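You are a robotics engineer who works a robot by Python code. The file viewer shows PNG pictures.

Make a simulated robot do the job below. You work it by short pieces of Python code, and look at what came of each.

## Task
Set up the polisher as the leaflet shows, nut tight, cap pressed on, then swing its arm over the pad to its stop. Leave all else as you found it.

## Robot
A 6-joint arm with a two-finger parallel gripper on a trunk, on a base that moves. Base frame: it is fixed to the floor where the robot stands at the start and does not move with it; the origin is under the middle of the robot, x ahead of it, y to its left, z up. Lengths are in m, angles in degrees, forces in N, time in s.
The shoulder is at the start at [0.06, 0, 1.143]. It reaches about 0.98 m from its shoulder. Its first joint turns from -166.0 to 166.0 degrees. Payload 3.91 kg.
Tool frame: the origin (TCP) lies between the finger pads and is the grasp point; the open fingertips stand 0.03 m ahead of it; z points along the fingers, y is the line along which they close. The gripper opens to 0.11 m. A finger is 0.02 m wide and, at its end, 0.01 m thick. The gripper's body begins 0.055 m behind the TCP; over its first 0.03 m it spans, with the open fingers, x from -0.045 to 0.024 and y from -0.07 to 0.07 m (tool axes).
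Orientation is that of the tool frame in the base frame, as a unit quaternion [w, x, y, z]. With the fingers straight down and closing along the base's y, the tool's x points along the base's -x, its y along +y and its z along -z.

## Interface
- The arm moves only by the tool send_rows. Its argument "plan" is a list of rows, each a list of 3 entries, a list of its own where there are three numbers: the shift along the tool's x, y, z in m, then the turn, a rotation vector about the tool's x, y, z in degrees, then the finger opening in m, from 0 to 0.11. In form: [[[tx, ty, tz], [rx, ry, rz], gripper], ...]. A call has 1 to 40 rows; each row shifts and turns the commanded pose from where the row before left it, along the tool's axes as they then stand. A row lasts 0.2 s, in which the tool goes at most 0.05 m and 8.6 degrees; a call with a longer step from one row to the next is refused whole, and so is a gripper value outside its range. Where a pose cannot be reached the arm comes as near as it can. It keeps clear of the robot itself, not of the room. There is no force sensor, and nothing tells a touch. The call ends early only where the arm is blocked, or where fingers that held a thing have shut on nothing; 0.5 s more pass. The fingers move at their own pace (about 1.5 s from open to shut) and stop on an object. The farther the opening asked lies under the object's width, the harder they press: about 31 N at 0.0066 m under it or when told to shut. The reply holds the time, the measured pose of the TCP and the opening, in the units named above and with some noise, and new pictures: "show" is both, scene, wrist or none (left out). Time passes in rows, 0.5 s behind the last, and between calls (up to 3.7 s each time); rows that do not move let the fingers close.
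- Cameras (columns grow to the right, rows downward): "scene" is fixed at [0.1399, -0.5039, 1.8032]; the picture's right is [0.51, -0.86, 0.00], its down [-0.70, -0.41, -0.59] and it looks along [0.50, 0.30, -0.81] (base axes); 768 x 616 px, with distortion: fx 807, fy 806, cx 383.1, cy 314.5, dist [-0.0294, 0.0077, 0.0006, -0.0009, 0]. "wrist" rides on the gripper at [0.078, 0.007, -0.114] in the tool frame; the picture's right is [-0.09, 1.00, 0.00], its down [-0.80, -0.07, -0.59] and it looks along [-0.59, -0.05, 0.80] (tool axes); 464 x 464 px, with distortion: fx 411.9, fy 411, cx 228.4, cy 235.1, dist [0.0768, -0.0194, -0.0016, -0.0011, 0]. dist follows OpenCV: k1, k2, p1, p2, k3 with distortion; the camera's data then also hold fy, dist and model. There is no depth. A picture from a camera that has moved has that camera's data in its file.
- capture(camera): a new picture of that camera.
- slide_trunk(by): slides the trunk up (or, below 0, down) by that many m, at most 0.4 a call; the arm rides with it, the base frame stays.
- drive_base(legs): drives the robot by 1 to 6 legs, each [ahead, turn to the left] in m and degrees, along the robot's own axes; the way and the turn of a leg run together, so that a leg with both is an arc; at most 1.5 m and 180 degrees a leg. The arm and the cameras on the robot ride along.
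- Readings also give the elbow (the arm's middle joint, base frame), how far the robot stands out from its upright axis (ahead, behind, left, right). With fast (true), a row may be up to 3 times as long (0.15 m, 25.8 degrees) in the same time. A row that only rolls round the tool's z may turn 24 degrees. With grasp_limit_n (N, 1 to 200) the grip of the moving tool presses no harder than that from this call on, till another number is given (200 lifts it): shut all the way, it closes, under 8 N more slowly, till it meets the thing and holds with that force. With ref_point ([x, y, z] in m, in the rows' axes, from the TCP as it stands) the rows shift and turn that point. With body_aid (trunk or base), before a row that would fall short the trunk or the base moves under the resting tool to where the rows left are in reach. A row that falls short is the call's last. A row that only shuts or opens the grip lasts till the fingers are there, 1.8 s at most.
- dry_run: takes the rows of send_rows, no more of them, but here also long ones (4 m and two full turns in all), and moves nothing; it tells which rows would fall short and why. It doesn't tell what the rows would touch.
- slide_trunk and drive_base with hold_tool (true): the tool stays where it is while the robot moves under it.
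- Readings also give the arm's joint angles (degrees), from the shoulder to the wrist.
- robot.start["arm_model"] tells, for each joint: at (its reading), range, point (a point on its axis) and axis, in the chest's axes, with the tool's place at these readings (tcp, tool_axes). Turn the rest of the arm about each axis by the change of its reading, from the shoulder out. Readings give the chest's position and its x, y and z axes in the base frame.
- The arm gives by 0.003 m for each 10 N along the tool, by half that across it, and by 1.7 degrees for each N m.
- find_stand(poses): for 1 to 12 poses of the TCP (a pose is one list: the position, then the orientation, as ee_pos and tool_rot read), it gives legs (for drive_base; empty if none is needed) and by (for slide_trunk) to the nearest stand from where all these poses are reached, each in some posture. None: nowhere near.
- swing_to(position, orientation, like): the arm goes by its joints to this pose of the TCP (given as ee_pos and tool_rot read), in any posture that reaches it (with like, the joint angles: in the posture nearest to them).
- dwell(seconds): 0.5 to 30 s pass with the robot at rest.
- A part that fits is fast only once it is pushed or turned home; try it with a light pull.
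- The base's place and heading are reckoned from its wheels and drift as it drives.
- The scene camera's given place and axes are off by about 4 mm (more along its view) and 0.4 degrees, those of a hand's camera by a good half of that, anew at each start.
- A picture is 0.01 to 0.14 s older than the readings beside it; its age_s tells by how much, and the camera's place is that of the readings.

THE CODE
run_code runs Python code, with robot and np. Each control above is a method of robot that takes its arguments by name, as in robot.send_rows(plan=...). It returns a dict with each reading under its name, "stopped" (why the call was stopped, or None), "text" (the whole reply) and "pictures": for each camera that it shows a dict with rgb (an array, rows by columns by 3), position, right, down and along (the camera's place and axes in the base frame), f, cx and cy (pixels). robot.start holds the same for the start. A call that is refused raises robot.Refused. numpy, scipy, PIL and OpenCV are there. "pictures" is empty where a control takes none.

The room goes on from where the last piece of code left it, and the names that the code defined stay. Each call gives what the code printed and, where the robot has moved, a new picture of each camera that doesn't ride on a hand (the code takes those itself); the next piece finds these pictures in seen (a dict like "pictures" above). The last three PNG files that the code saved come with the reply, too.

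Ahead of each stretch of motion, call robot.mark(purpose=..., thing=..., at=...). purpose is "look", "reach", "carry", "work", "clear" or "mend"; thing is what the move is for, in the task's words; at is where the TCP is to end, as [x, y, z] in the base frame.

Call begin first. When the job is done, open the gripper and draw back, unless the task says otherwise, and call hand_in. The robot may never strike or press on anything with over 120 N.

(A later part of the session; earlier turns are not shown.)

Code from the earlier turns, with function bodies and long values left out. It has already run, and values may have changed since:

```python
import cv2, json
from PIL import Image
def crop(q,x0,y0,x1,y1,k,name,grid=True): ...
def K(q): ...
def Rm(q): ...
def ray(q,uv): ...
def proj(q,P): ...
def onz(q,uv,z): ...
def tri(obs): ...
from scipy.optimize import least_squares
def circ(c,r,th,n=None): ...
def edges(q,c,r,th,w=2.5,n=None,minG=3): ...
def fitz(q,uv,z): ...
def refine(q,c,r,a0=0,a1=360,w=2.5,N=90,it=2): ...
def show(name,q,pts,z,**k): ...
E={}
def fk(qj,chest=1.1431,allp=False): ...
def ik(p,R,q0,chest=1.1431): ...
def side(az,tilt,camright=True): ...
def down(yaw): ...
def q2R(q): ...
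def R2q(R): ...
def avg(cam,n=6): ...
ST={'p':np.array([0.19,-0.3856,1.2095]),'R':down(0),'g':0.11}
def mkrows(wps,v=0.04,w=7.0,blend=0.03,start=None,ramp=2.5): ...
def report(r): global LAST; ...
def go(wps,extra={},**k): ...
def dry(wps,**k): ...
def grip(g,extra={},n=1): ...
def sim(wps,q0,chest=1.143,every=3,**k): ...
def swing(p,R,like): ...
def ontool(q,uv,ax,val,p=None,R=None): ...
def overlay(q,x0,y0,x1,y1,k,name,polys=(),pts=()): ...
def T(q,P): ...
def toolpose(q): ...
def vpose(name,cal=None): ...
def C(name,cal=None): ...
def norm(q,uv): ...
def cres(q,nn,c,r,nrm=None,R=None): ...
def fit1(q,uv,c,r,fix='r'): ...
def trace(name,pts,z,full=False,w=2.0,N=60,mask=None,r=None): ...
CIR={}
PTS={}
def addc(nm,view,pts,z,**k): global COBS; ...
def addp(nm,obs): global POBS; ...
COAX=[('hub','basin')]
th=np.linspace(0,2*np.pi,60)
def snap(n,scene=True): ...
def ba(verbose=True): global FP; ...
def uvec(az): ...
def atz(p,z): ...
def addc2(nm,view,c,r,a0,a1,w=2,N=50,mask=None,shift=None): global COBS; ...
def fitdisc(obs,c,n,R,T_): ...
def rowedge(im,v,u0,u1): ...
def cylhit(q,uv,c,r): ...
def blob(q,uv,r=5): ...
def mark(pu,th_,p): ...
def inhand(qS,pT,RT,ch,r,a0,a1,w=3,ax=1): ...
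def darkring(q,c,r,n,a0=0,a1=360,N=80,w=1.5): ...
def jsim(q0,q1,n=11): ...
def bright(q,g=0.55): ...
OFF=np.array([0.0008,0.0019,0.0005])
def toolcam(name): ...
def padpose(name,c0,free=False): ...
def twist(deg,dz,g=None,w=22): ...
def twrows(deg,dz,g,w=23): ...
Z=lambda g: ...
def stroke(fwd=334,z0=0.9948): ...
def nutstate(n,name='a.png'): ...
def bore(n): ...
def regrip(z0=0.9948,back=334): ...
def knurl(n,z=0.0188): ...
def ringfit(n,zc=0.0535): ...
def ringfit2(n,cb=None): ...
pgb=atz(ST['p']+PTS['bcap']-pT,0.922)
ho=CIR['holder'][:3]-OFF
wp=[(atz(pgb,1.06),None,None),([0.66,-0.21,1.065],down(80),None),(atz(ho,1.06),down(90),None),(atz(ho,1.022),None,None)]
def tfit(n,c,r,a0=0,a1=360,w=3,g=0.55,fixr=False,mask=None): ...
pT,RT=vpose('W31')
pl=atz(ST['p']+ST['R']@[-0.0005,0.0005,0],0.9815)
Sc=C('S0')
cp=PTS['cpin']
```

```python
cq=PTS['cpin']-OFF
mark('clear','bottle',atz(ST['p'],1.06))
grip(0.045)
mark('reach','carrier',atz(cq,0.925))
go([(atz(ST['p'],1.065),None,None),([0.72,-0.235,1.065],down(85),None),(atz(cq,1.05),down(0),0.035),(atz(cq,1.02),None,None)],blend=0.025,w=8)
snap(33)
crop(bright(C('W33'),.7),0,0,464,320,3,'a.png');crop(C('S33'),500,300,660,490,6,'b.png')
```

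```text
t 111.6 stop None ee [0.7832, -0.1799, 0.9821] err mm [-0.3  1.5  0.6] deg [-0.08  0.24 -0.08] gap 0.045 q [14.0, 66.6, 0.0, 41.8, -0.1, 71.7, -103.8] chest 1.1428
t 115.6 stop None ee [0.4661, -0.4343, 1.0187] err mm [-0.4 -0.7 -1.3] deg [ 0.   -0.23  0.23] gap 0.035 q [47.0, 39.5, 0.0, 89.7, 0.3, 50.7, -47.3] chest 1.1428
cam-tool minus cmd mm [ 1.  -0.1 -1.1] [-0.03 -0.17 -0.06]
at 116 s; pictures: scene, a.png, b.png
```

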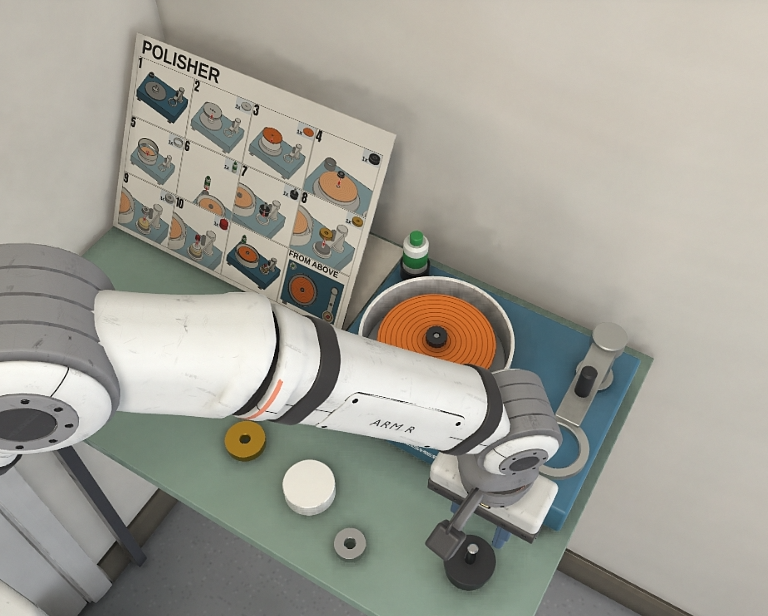

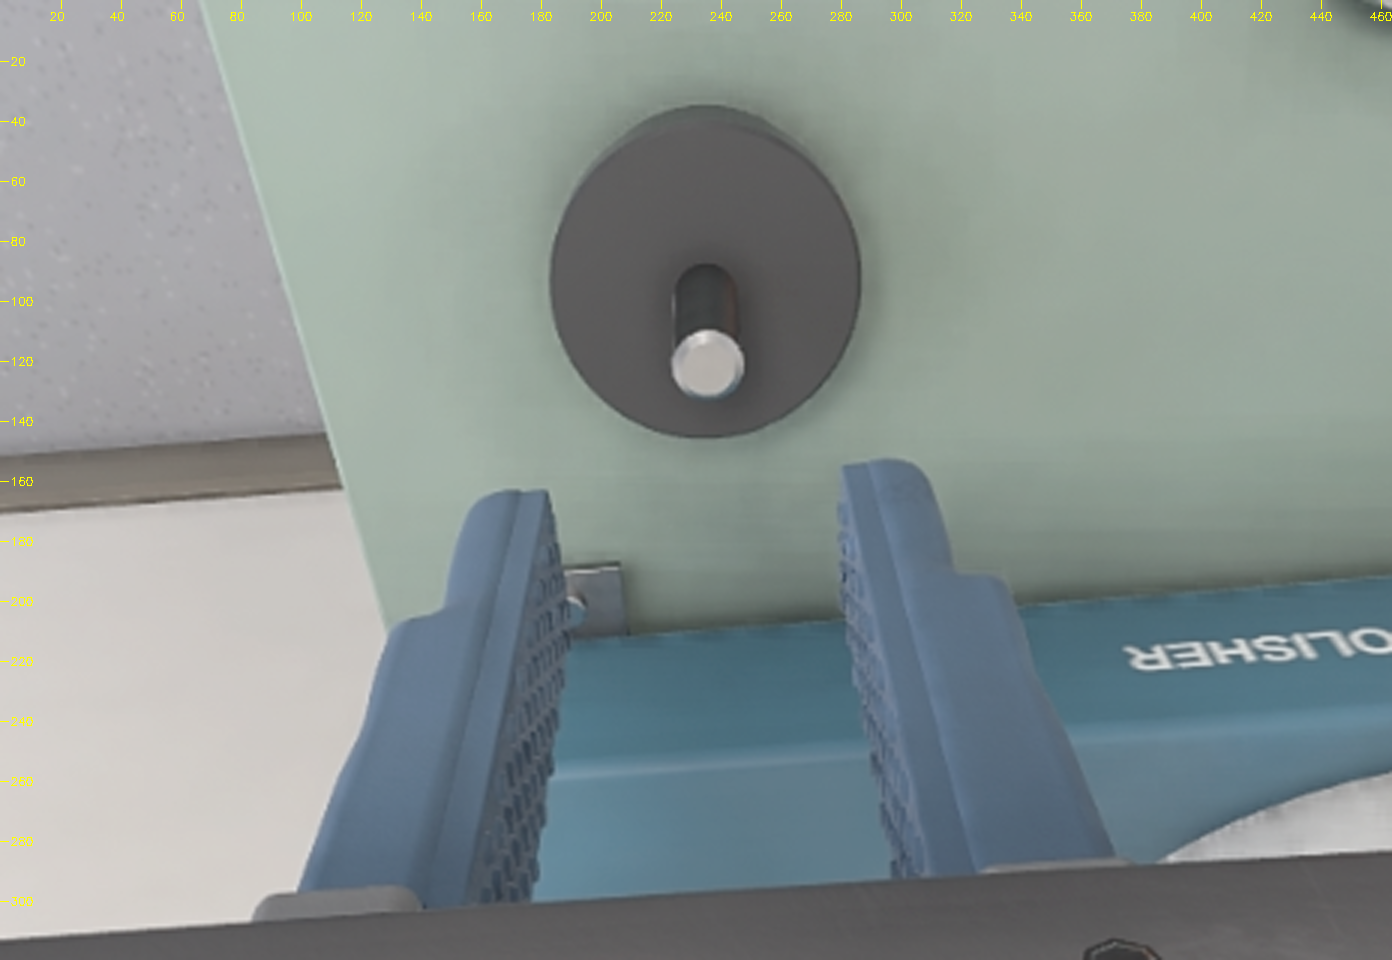

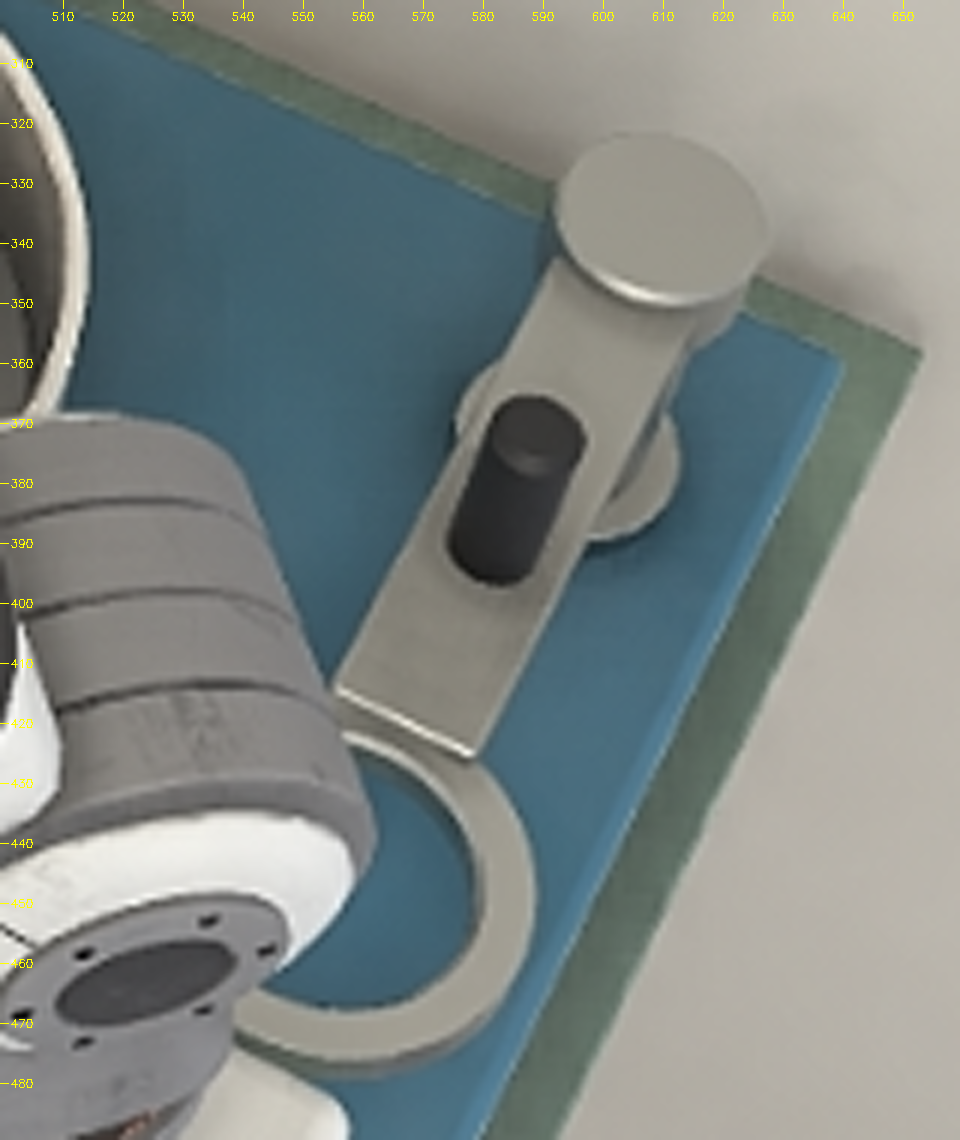

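```python
addp('cpin',[('W33',(235.4,121.3))])
addc('flange','S0',[(445,570),(443.6,557),(452,540),(468,534.3),(488,544),(495.2,561),(488,578)],0.888,w=1.2)
addc('flange','W33',[(186,75),(183,95),(197,131),(235,145.5),(272,129),(286.3,93),(282,72)],0.888,w=1.5)
addc('flange','W0',[(192.5,256),(198,268),(207,272.8),(220,273),(231,267),(236,256)],0.888,w=1.2,mask=lambda u,v:abs(u-213)>6)
addc('carlow','S0',[(447,578),(455,586.5),(468,590),(480,586.3)],0.861,w=1.2)
addc('carlow','W0',[(196.3,241),(202,233),(214,229.5),(226,233),(232.3,241)],0.861,w=1.2)
addc('carlow','W33',[(208,44),(220,37),(235,34.4),(250,37),(259,42)],0.861,w=1.2)
COAX.append(('flange','carlow'))
ba(['cpin','flange','carlow'])
Sc=C('S0')
print('foot',fitz(Sc,[(575.3,370),(578,363),(581.5,360),(611,370),(612.7,377),(608,386),(599,389.3)],0.924))
for z in(1.0,1.01,1.02,1.03,1.04): print(z,fitz(Sc,[(592,334),(607,321.5),(627,337),(611,349)],z)[:2],'ring',fitz(Sc,E['armring'][2],z)[:2],'handle foot',onz(Sc,(581.8,390.3),z))
pT,RT=vpose('W33');print(RT.T@(PTS['cpin']-pT),RT.T@(CIR['flange'][:3]-pT),pT-ST['p'])
```

```text
S0 [ 0.4678 -0.4317  0.888 ] 0.0606 58 0.19
W33 [ 0.4691 -0.4318  0.888 ] 0.0606 60 0.13
W0 [ 0.469  -0.4312  0.888 ] 0.0603 50 0.09
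S0 [ 0.4677 -0.4318  0.861 ] 0.0541 60 0.13
W0 [ 0.4683 -0.4313  0.861 ] 0.0534 60 0.1
W33 [ 0.4689 -0.4318  0.861 ] 0.0547 60 0.12
cost 98.7 scene [-1.7329 -0.8958  1.0209] [-0.1056 -0.4937 -0.0277] wrist [ 1.211  -1.9425  2.4088] [ 0.0579 -0.1556  0.1761] fp [0.0096 0.0292]
flange [ 0.4682 -0.4316  0.889 ] D 0.0603 sd [0.7 0.4 1.2 0.2]
carlow [ 0.4682 -0.4316  0.8622] D 0.0546 sd [0.7 0.4 1.2 0.4]
cpin [ 0.4684 -0.4318  0.9247]
foot (array([ 0.755, -0.462,  0.924]), np.float64(0.024108961203964906), np.float64(0.00020829603161687688))
1.0 (array([ 0.7632, -0.4615,  1.    ]), np.float64(0.020848712094448926)) ring (array([ 0.592 , -0.4626,  1.    ]), np.float64(0.03823256398703282)) handle foot [ 0.6728 -0.4623  1.    ]
1.01 (array([ 0.7554, -0.462 ,  1.01  ]), np.float64(0.02058947324548033)) ring (array([ 0.5864, -0.4631,  1.01  ]), np.float64(0.03775698215280746)) handle foot [ 0.6661 -0.4628  1.01  ]
1.02 (array([ 0.7477, -0.4626,  1.02  ]), np.float64(0.02033023423902093)) ring (array([ 0.5808, -0.4637,  1.02  ]), np.float64(0.037281400800252086)) handle foot [ 0.6595 -0.4634  1.02  ]
1.03 (array([ 0.7399, -0.4631,  1.03  ]), np.float64(0.020070995082416717)) ring (array([ 0.5751, -0.4642,  1.03  ]), np.float64(0.03680581998681032)) handle foot [ 0.6528 -0.4639  1.03  ]
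1.04 (array([ 0.7321, -0.4637,  1.04  ]), np.float64(0.019811755782754032)) ring (array([ 0.5695, -0.4647,  1.04  ]), np.float64(0.03633023979842453)) handle foot [ 0.6462 -0.4644  1.04  ]
[-0.0009  0.0018  0.094 ] [-0.0007  0.002   0.1298] [ 0.0007  0.0001 -0.0012]
at 116 s; pictures: none, as the robot has not moved
```

```python
pgc=atz(ST['p']+ST['R']@[-0.0008,0.0017,0],0.925)
go([(pgc,None,None)],v=0.025)
grip(0.0)
ar=np.array([0.592,-0.4626,1.0])-OFF
mark('carry','carrier',atz(ar,1.04))
go([(atz(pgc,1.105),None,None),(atz(ar,1.105),None,None),(atz(ar,1.09),None,None)],blend=0.035,v=0.035)
snap(34)
overlay(bright(C('W34'),.7),60,0,410,320,3.3,'a.png',[circ([0.592,-0.4626,1.0],0.0382,th)]);crop(C('S34'),490,330,650,490,6,'b.png')
```

```text
t 117.3 stop None ee [0.4665, -0.432, 0.9237] err mm [-0.8 -0.1 -1.3] deg [-0.11 -0.23  0.23] gap 0.035 q [46.8, 47.8, 0.0, 91.3, 0.3, 40.8, -47.1] chest 1.1428
t 118.0 stop None ee [0.4667, -0.432, 0.9236] err mm [-0.6 -0.1 -1.4] deg [-0.11 -0.23  0.23] gap 0.0111 q [46.7, 47.8, 0.0, 91.3, 0.2, 40.8, -47.1] chest 1.1428
t 120.8 stop None ee [0.5918, -0.4643, 1.0886] err mm [ 0.6  0.2 -1.4] deg [ 0.11 -0.11 -0.11] gap 0.0111 q [41.2, 52.3, 0.0, 53.5, 0.1, 74.3, -41.3] chest 1.1428
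cam-tool minus cmd mm [ 1.3 -0.2 -1.3] [0.06 0.07 0.07]
at 121 s; pictures: scene, a.png, b.png
```

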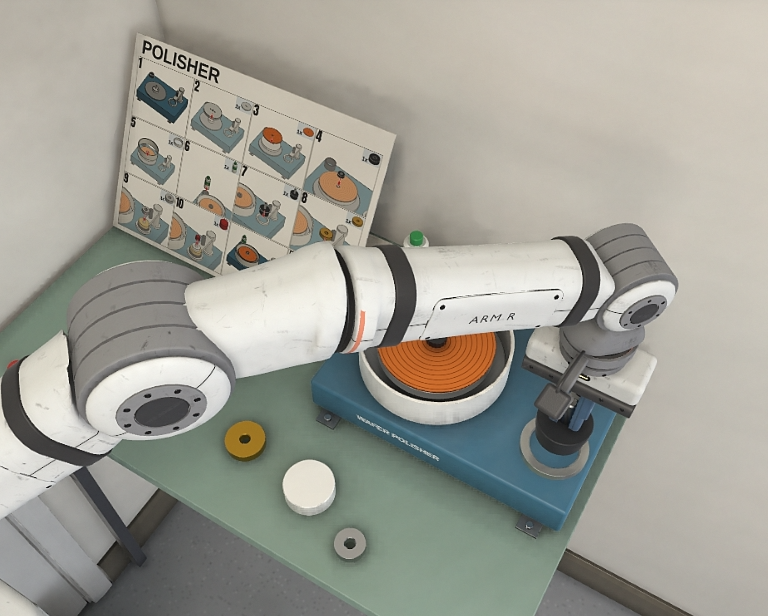

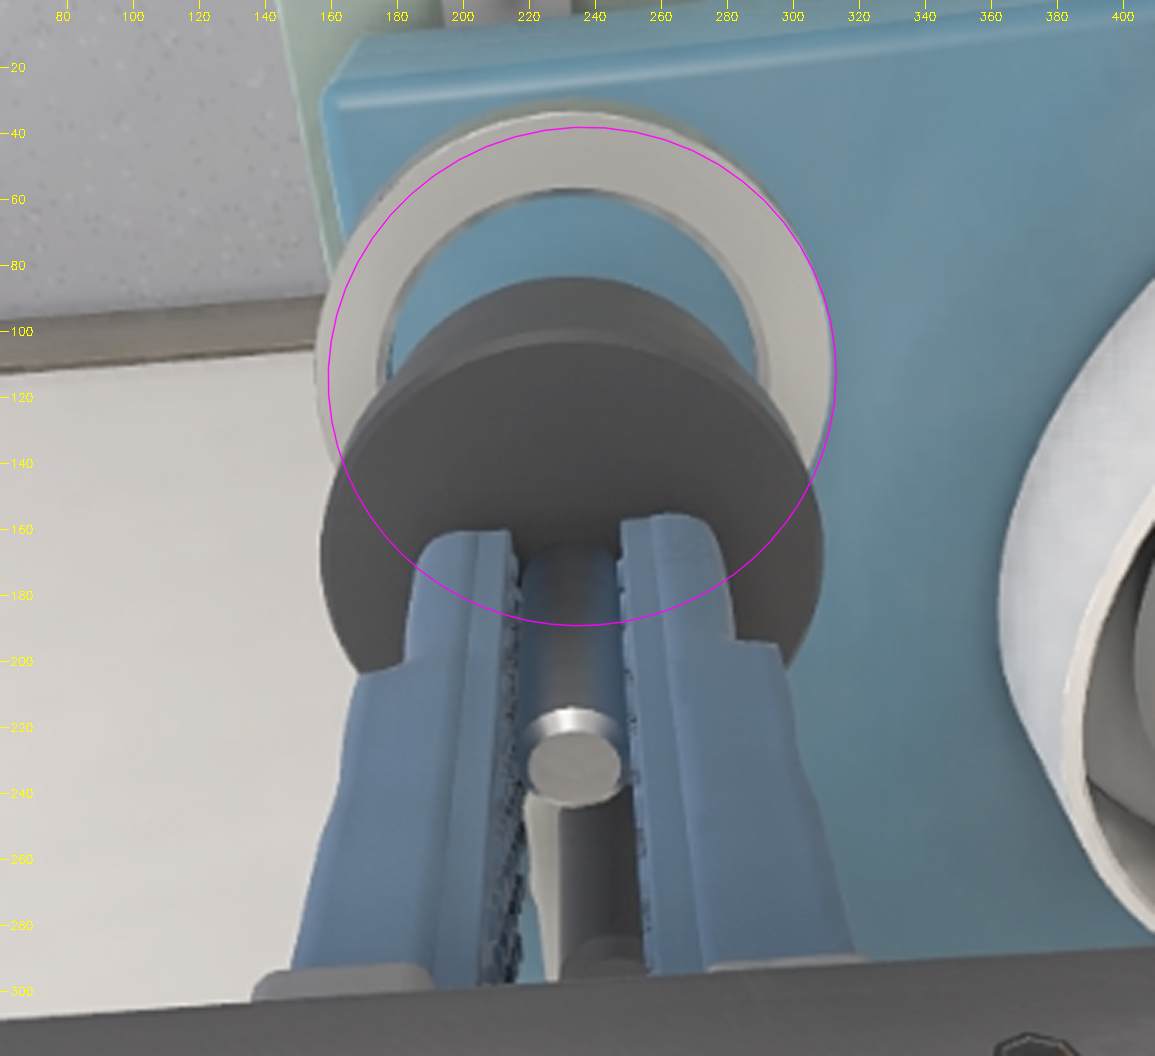

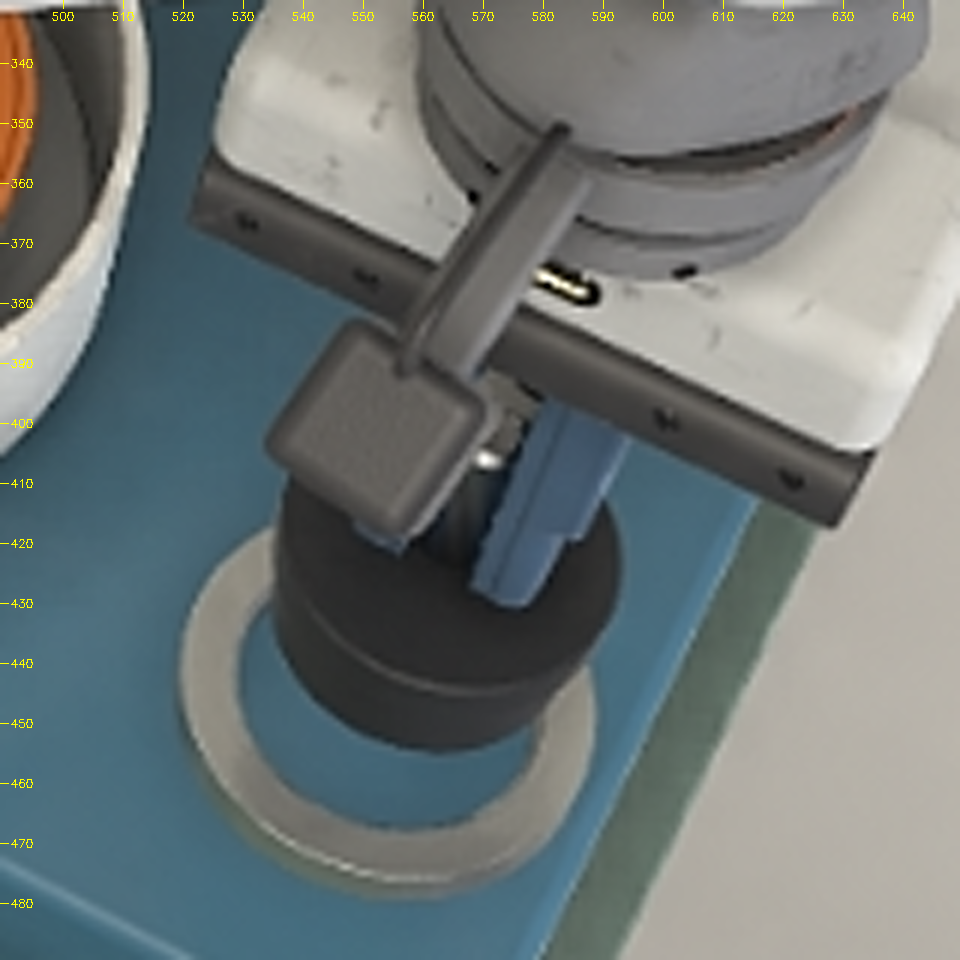

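```python
qS=C('S34');qW=C('W34');q0=C('S29');pT,RT=vpose('W34')
for z in(0.994,0.998,1.002):
    cs=onz(q0,proj(q0,[0.592,-0.4626,1.0]),z);cw=onz(qW,proj(qW,[0.591,-0.464,1.0]),z)
    a=refine(q0,cs,0.0382,35,125,w=1.2)[3];b_=refine(q0,cs,0.0382,-110,-35,w=1.2)[3];e0=np.r_[edges(q0,cs,0.0384,np.radians(np.r_[35:110:2,-100:-35:2]),1.2)]
    e1=edges(q0,cs,0.0283,np.radians(np.r_[110:260:3]),1.2)
    e2=edges(qW,cw,0.039,np.radians(np.r_[76:105:1,255:288:1]),2.5)
    e3=edges(qW,cw,0.0288,np.radians(np.r_[100:262:3]),2.5)
    print(z,'S out',fitz(q0,e0,z),'S in',fitz(q0,e1,z));print('     W out',fitz(qW,e2,z),'W in',fitz(qW,e3,z))
fl=tfit(34,[0,0,0.035],0.0302,-115,115,w=2.5,mask=lambda u,v:v>145);bo=tfit(34,[0,0,0.062],0.0272,-55,55,w=3);pin=ontool(toolcam('W34'),(233.6,232.4),2,-0.001);print(pin)
print('carrier bottom world',pT+RT@bo)
print('scene',refine(qS,pT+RT@bo,0.0272,110,240,w=2)[:3])
```

```text
0.994 S out (array([ 0.5956, -0.4623,  0.994 ]), np.float64(0.0385633757783876), np.float64(0.0001226627416375938)) S in (array([ 0.5948, -0.4626,  0.994 ]), np.float64(0.028415009800306302), np.float64(0.0001630707515747557))
     W out (array([ 0.5927, -0.464 ,  0.994 ]), np.float64(0.03989902012495359), np.float64(0.00033961030927446114)) W in (array([ 0.5924, -0.464 ,  0.994 ]), np.float64(0.02869968063072482), np.float64(0.00014700544602070937))
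0.998 S out (array([ 0.5933, -0.4625,  0.998 ]), np.float64(0.03837345980830904), np.float64(0.00012171688773472216)) S in (array([ 0.5926, -0.4628,  0.998 ]), np.float64(0.028272089442048436), np.float64(0.00016275451293119134))
     W out (array([ 0.5914, -0.464 ,  0.998 ]), np.float64(0.039151069663154243), np.float64(0.00028541784680243025)) W in (array([ 0.5915, -0.4648,  0.998 ]), np.float64(0.02918214954837656), np.float64(6.6549216884274e-05))
1.002 S out (array([ 0.591 , -0.4627,  1.002 ]), np.float64(0.03818198477381301), np.float64(0.00012132681978264003)) S in (array([ 0.5903, -0.4631,  1.002 ]), np.float64(0.028132155026543957), np.float64(0.0001615729310514724))
     W out (array([ 0.5899, -0.4639,  1.002 ]), np.float64(0.038382229177609965), np.float64(0.0002674021195574856)) W in (array([ 0.5889, -0.4645,  1.002 ]), np.float64(0.02827021282770239), np.float64(0.0003684604798092704))
tool mm [ 0.1  -0.09 35.  ] D 60.39 27 0.12
tool mm [ 0.48 -0.03 62.  ] D 54.14 59 0.26
[-0.0019 -0.0004 -0.001 ]
carrier bottom world [ 0.5919 -0.4647  1.0267]
scene (array([ 0.5934, -0.4634,  1.0267]), np.float64(0.027103498249731434), np.float64(0.00022390477433196078))
at 121 s; pictures: none, as the robot has not moved
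```

```python
pl=atz(ST['p']+[-0.0013,0.0007,0],1.0398)
go([(atz(pl,1.07),None,None),(pl,None,None)],v=0.01,ramp=3.5,blend=0.005)
snap(35)
crop(bright(C('W35'),.7),60,0,410,320,3.3,'a.png');crop(C('S35'),490,330,650,490,6,'b.png')
fl2=tfit(35,[0,0,0.035],0.0302,-115,115,w=2.5,mask=lambda u,v:v>145)
for z in(0.038,0.040,0.042): tfit(35,[0,0,z],0.0385,60,300,w=3,mask=lambda u,v:((u<165)|(u>302))&(v<215))
```

```text
t 122.7 stop None ee [0.5893, -0.4644, 1.0446] err mm [-0.6 -0.6  4.8] deg [ 0.   -0.11 -0.11] gap 0.0111 q [41.3, 54.0, 0.0, 57.2, 0.1, 68.8, -41.4] chest 1.1429
cam-tool minus cmd mm [0.5 0.4 4.9] [-0.11 -0.07  0.09]
tool mm [ 0.14 -0.08 35.  ] D 60.38 27 0.18
tool mm [ 3.32  0.3  38.  ] D 73.98 34 0.18
tool mm [ 2.3   0.23 40.  ] D 74.97 34 0.17
tool mm [ 1.28  0.17 42.  ] D 75.96 34 0.17
at 123 s; pictures: scene, a.png, b.png
```

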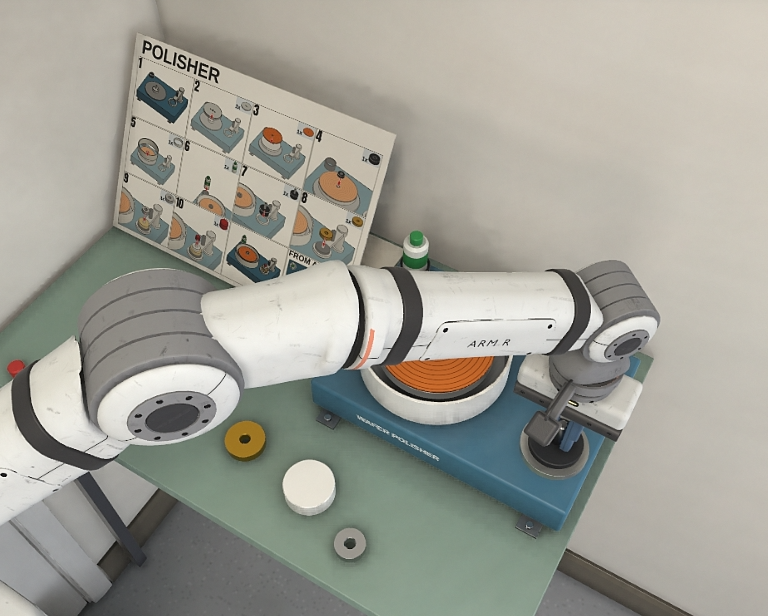

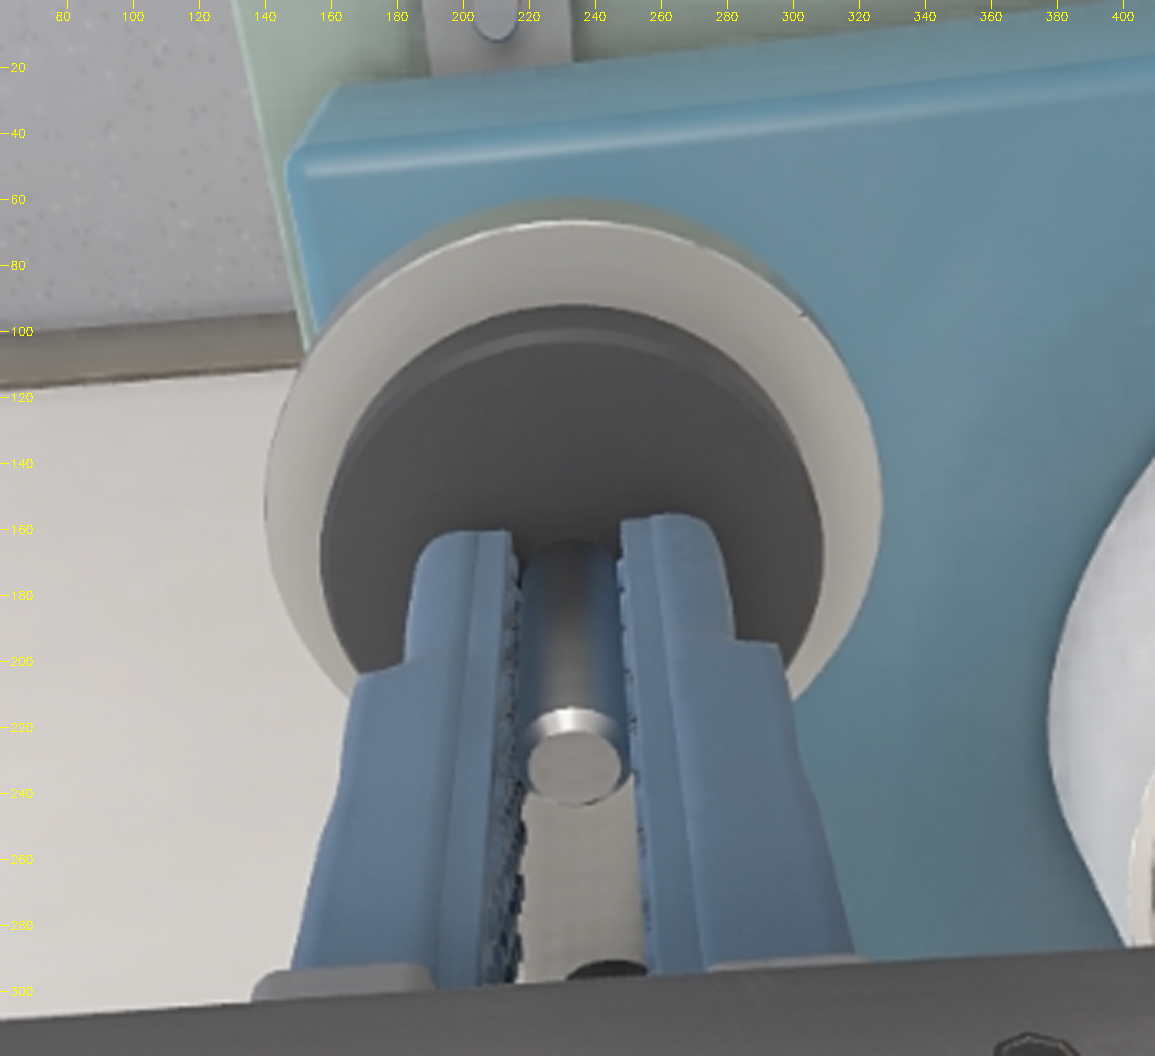

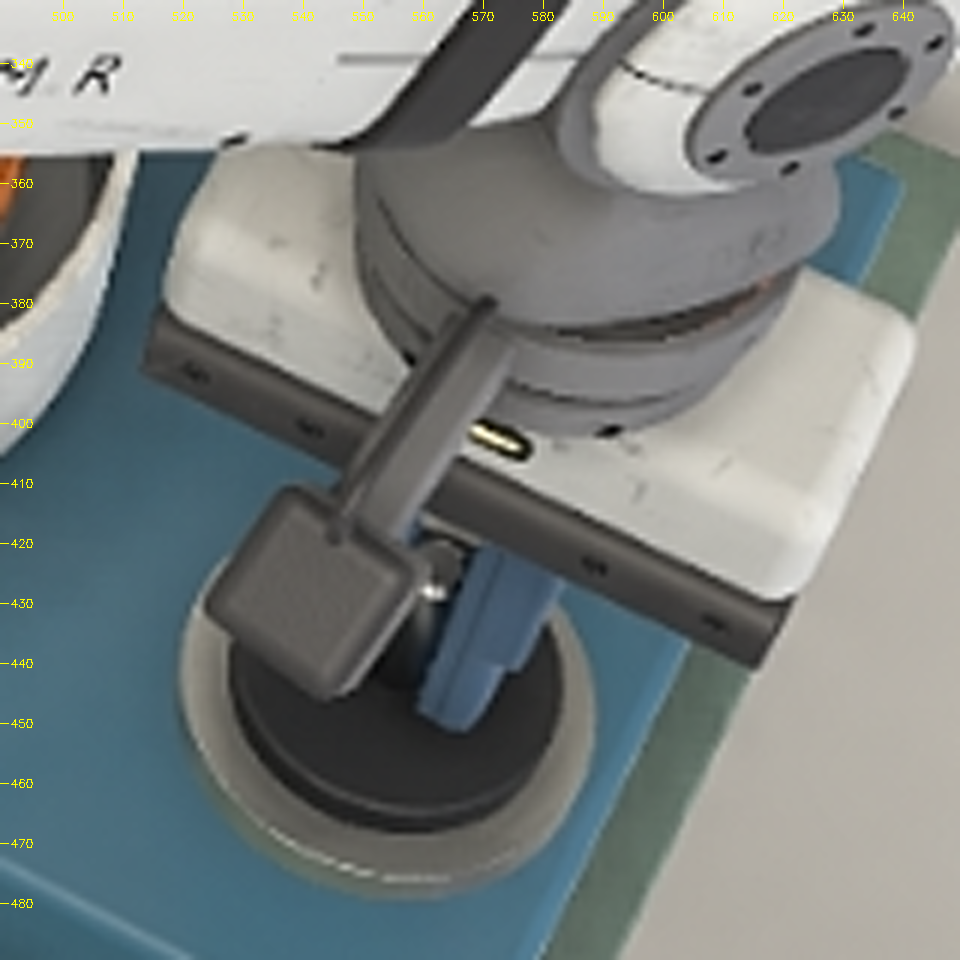

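```python
q=toolcam('W34');g=q['rgb'][78:108,226:240].astype(float).mean((1,2));print(list(zip(range(78,108),g.round(1))))
print([cylhit(toolcam('W35'),(233,v),fl2,0.0302)[2].round(4) for v in(99,91.6)])
im=np.clip((q['rgb'][70:140,160:310].astype(float)-20)*5,0,255).astype(np.uint8);Image.fromarray(cv2.resize(im,None,fx=6,fy=6,interpolation=cv2.INTER_CUBIC)).save('a.png')
```

```text
[(78, np.float64(96.1)), (79, np.float64(95.6)), (80, np.float64(94.7)), (81, np.float64(94.5)), (82, np.float64(94.8)), (83, np.float64(87.0)), (84, np.float64(59.9)), (85, np.float64(58.2)), (86, np.float64(58.2)), (87, np.float64(57.7)), (88, np.float64(57.4)), (89, np.float64(56.9)), (90, np.float64(56.5)), (91, np.float64(56.5)), (92, np.float64(56.5)), (93, np.float64(56.4)), (94, np.float64(56.2)), (95, np.float64(56.6)), (96, np.float64(56.4)), (97, np.float64(56.3)), (98, np.float64(56.1)), (99, np.float64(59.4)), (100, np.float64(65.0)), (101, np.float64(65.4)), (102, np.float64(65.9)), (103, np.float64(59.7)), (104, np.float64(48.4)), (105, np.float64(48.6)), (106, np.float64(49.0)), (107, np.float64(48.1))]
[np.float64(0.0348), np.float64(0.0428)]
at 123 s; pictures: a.png
```

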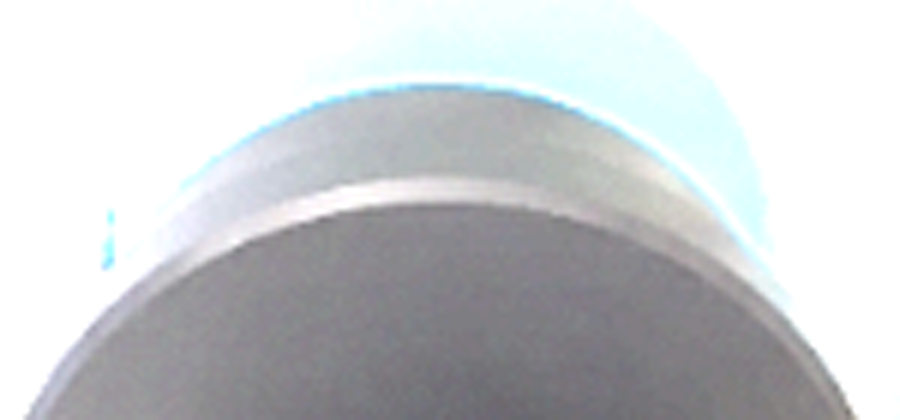

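```python
pinxy=ST['p'].copy()
ye=CIR['yellow'][:3]-OFF
mark('clear','carrier',atz(ST['p'],1.10))
go([(atz(ST['p'],1.045),None,0.03)],v=0.004)
mark('reach','yellow weight',atz(ye,0.8925))
go([(atz(ST['p'],1.105),None,0.07),(atz(ye,1.04),None,None),(atz(ye,0.965),None,None)],blend=0.025)
snap(36)
crop(C('W36'),60,0,410,320,3,'a.png');crop(C('S36'),490,330,650,490,6,'b.png')
yc=tfit(36,[0,0,vpose('W36')[0][2]-0.8732],0.0259,70,290,w=5,mask=lambda u,v:v<190)
```

```text
t 124.3 stop None ee [0.5897, -0.4642, 1.0438] err mm [-0.2 -0.4 -1.2] deg [ 0.   -0.11  0.11] gap 0.0304 q [41.2, 53.8, 0.0, 57.7, 0.1, 68.4, -41.4] chest 1.1425
t 127.6 stop None ee [0.4647, -0.1116, 0.9648] err mm [-1.8 -0.4 -0.2] deg [ 0.   -0.11  0.11] gap 0.0703 q [15.4, 27.3, 0.0, 125.7, 0.0, 26.9, -15.6] chest 1.1426
cam-tool minus cmd mm [-1.3  0.6 -1.1] [-0.18 -0.05 -0.01]
tool mm [-1.47  0.65 90.69] D 51.59 60 0.11
at 128 s; pictures: scene, a.png, b.png
```

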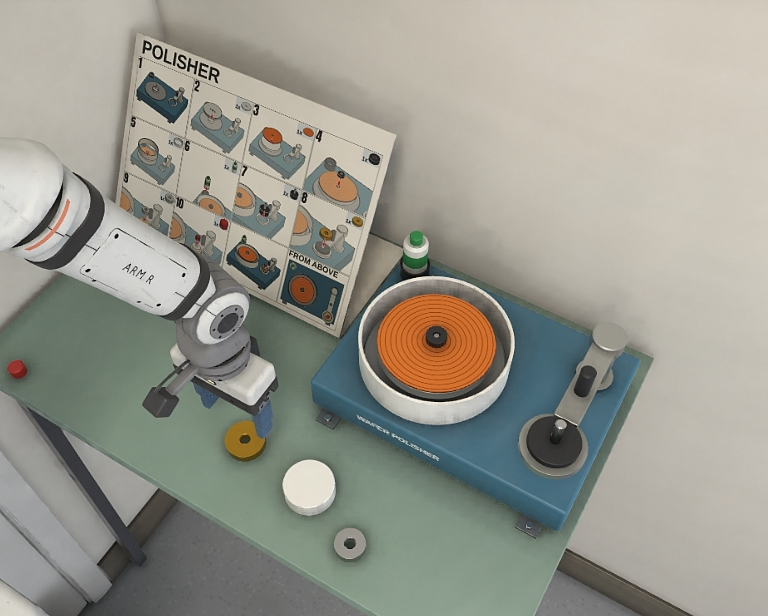

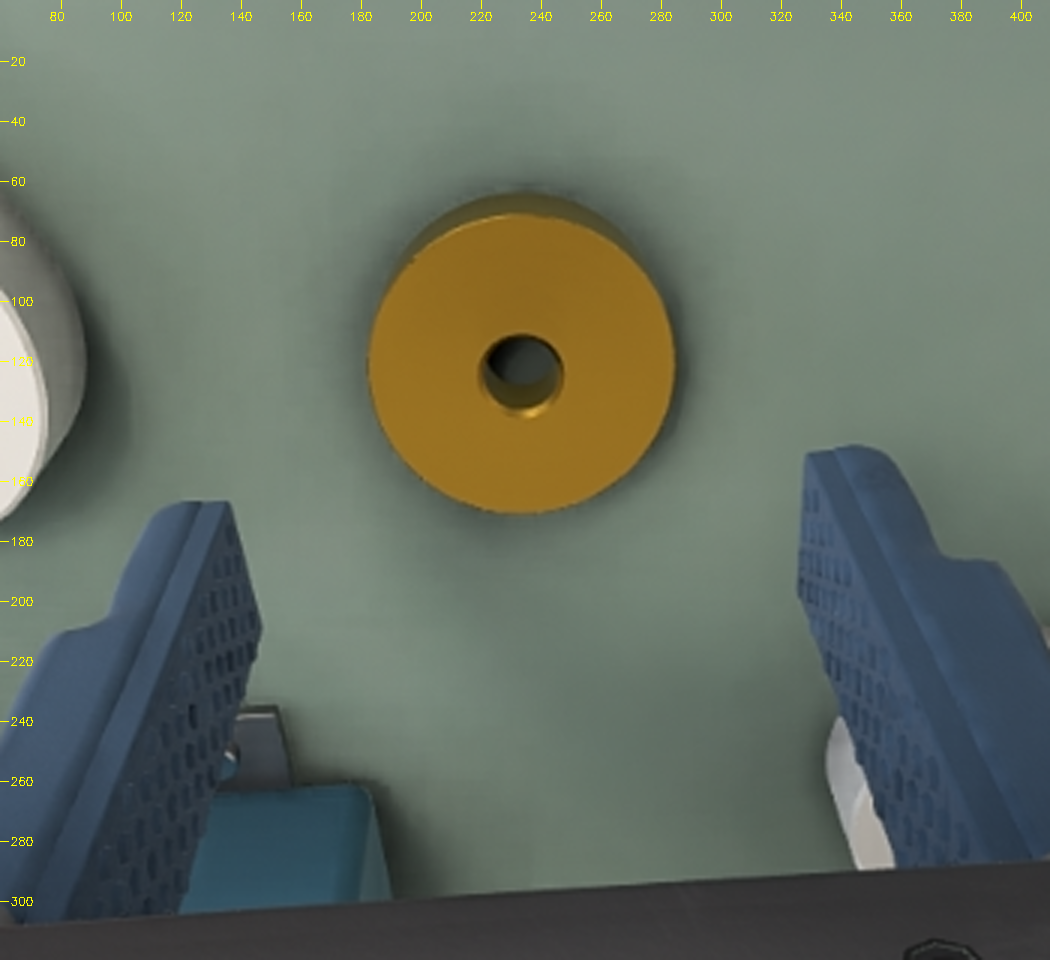

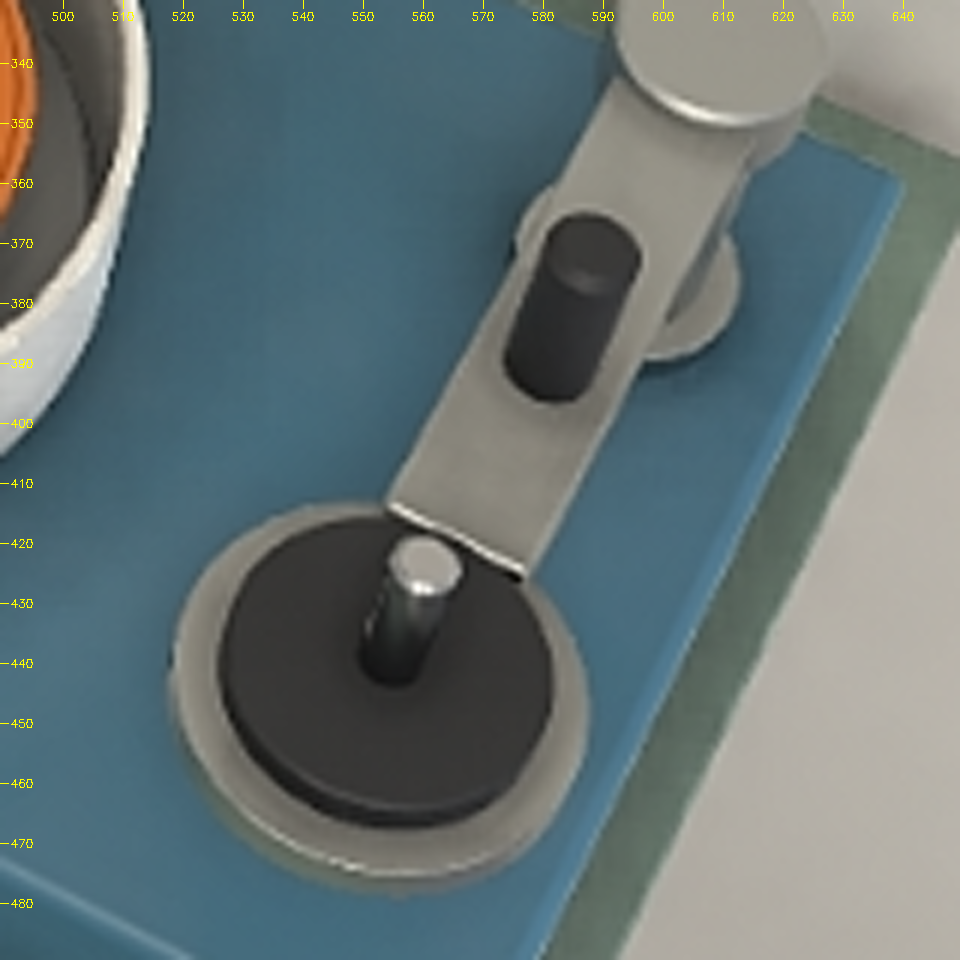

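```python
def pinscene(v,z=1.0107):
    q=C(v);c,r,sd,e=refine(q,np.array([0.591,-0.461,1.001]),0.0383,35,110,w=2.5,it=1);
    e=np.r_[edges(q,np.array([0.591,-0.461,1.001]),0.0383,np.radians(np.r_[45:110:2,-100:-45:2]),2.5)]
    return fitz(q,e,1.001)[:2]
print(pinscene('S29'),pinscene('S35'),pinscene('S36'))
pgy=atz(ST['p']+ST['R']@[yc[0],yc[1],0],0.8935)
go([(pgy,None,None)],v=0.025)
grip(0.0)
d=pinscene('S36')[0]-pinscene('S35')[0]
ph=atz(pinxy+d,1.145)
mark('carry','yellow weight',atz(ph,1.043))
go([(atz(pgy,1.03),None,None),(atz(ph,1.145)+[-0.03,0.08,0],None,None),(ph,None,None)],blend=0.05)
snap(37)
print(pinscene('S37'))
crop(bright(C('W37'),.7),110,30,360,280,4.5,'a.png');crop(C('S37'),490,330,650,490,6,'b.png')
```

```text
(array([ 0.5915, -0.4626,  1.001 ]), np.float64(0.03824971766114359)) (array([ 0.5922, -0.4625,  1.001 ]), np.float64(0.03828905978739116)) (array([ 0.5915, -0.4612,  1.001 ]), np.float64(0.038322954825944576))
t 129.3 stop None ee [0.4678, -0.1099, 0.8937] err mm [-0.2  0.7  0.2] deg [ 0.   -0.11  0.11] gap 0.0703 q [15.2, 37.2, 0.0, 125.0, 0.1, 17.6, -15.4] chest 1.1426
t 130.5 stop None ee [0.4676, -0.1104, 0.8933] err mm [-0.4  0.2 -0.2] deg [ 0.   -0.11  0.11] gap 0.0509 q [15.2, 37.4, 0.0, 124.8, 0.0, 17.7, -15.4] chest 1.1426
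t 134.1 stop None ee [0.5895, -0.4633, 1.1427] err mm [ 0.2 -0.9 -2.3] deg [ 0.   -0.11  0.11] gap 0.0509 q [41.2, 50.0, 0.0, 49.3, 0.1, 80.6, -41.3] chest 1.1426
cam-tool minus cmd mm [ 0.8  1.4 -1.8] [-0.15 -0.04  0.07]
(array([ 0.5916, -0.4612,  1.001 ]), np.float64(0.03832416858276221))
at 134 s; pictures: scene, a.png, b.png
```

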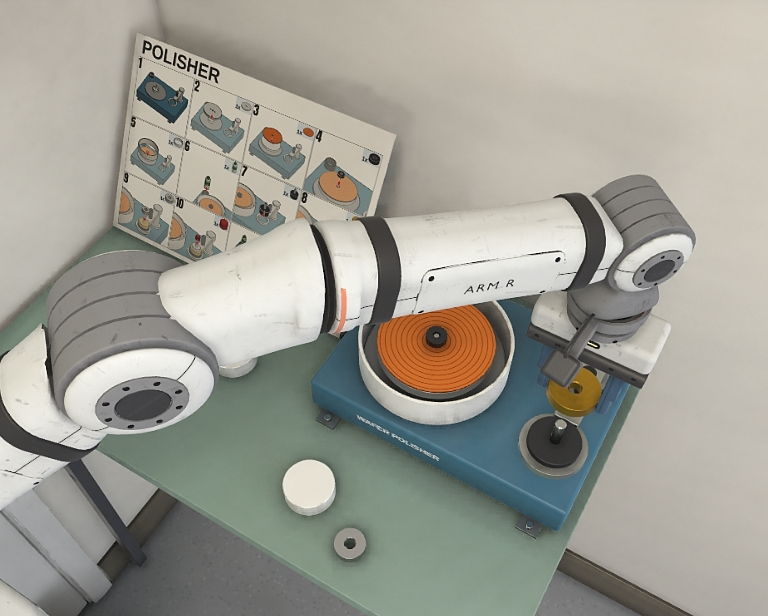

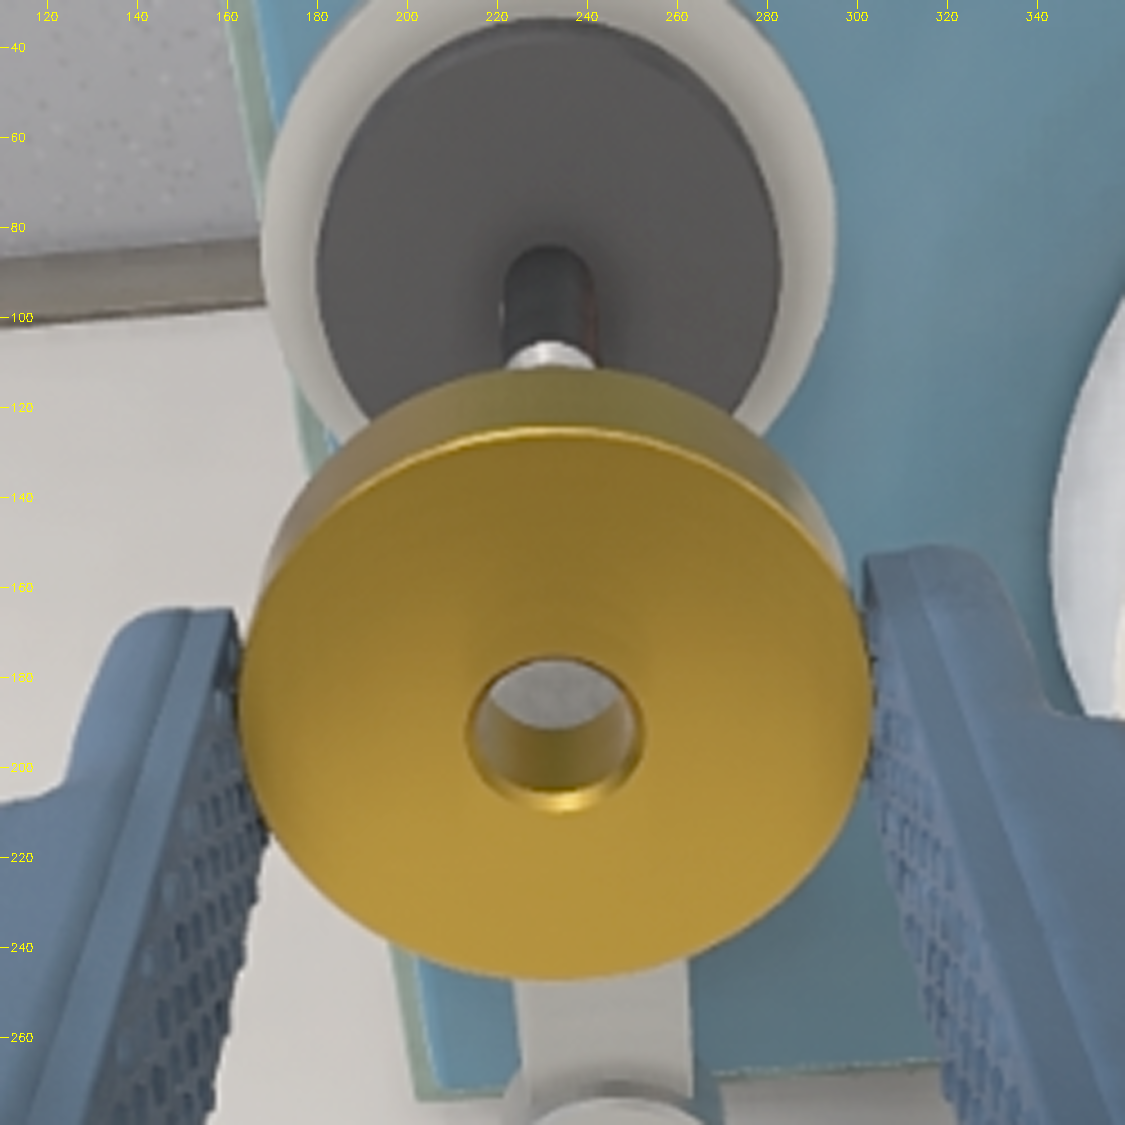

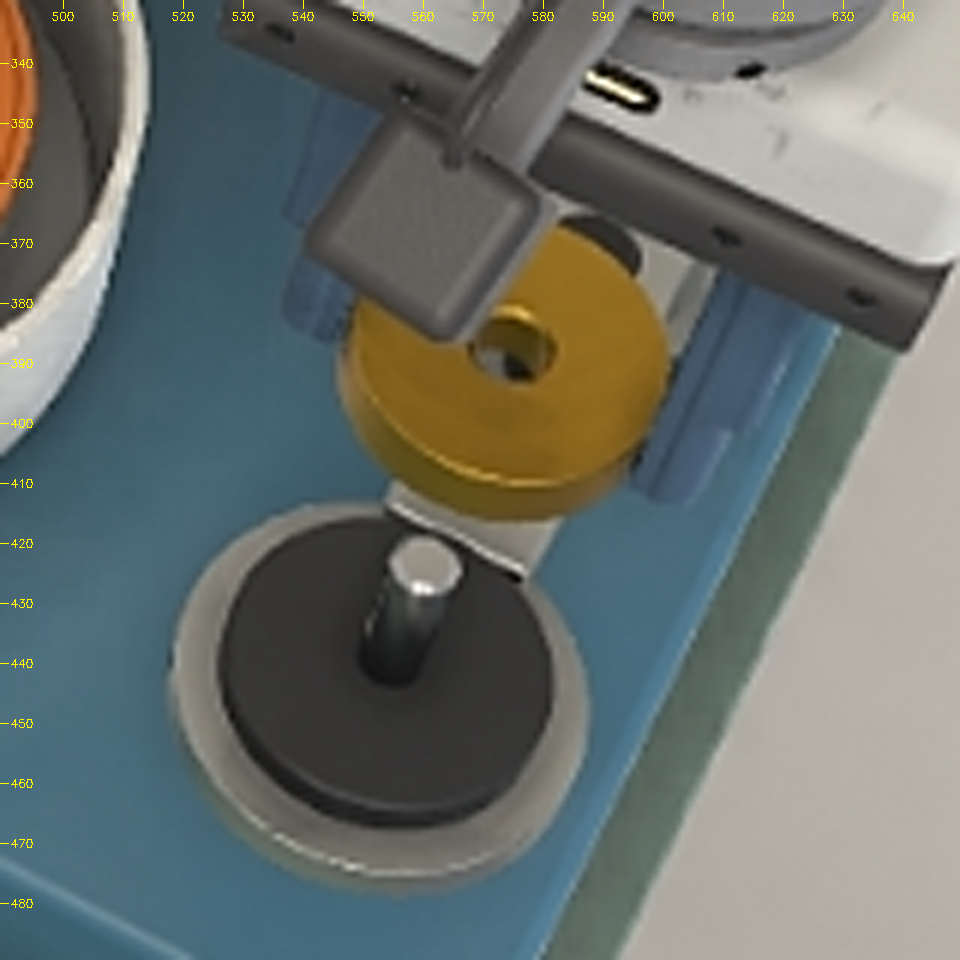

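```python
zf=0.5*(vpose('W37')[0][2]+LAST['ee_pos'][2])-1.0097
f_=tfit(37,[0,0,zf],0.0302,55,305,w=3,mask=lambda u,v:(v<115))
y_=tfit(37,[0,0,0.0202],0.0258,115,245,w=3)
print(ST['R']@(f_-y_))
qS=C('S37');pT,RT=vpose('W37')
print('scene weight',refine(qS,pT+RT@y_+[.001,.001,0],0.0258,-95,10,w=2)[:2],'flange',fitz(qS,edges(qS,np.array([0.5915,-0.461,1.0097]),0.0302,np.radians(np.r_[35:100:2,-90:-35:2]),2),1.0097)[:2])
```

```text
tool mm [  0.45   0.19 133.24] D 60.29 29 0.16
tool mm [ 1.07  0.01 20.2 ] D 52.39 60 0.22
[ 0.0006  0.0002 -0.113 ]
scene weight (array([ 0.5918, -0.4617,  1.123 ]), np.float64(0.025020887836179905)) flange (array([ 0.5916, -0.4611,  1.0097]), np.float64(0.030141054725719287))
at 134 s; pictures: none, as the robot has not moved
```

```python
pl=atz(ST['p']+[0.0004,0.0003,0],1.0442)
go([(atz(pl,1.088),None,None)],v=0.02)
go([(pl,None,None)],v=0.008)
snap(38,False)
crop(bright(C('W38'),.7),110,30,360,280,4,'a.png')
```

```text
t 135.8 stop None ee [0.5883, -0.4625, 1.0867] err mm [-1.4 -0.4 -1.3] deg [ 0.   -0.11  0.11] gap 0.0509 q [41.2, 51.6, 0.0, 55.1, 0.1, 73.2, -41.3] chest 1.1426
t 137.7 stop None ee [0.5902, -0.4629, 1.0453] err mm [ 0.5 -0.8  1.1] deg [ 0.   -0.11  0.11] gap 0.0509 q [41.1, 53.7, 0.0, 57.7, 0.1, 68.5, -41.3] chest 1.1427
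cam-tool minus cmd mm [2.4 0.9 0.5] [-0.22 -0.06  0.1 ]
at 138 s; pictures: scene, a.png
```

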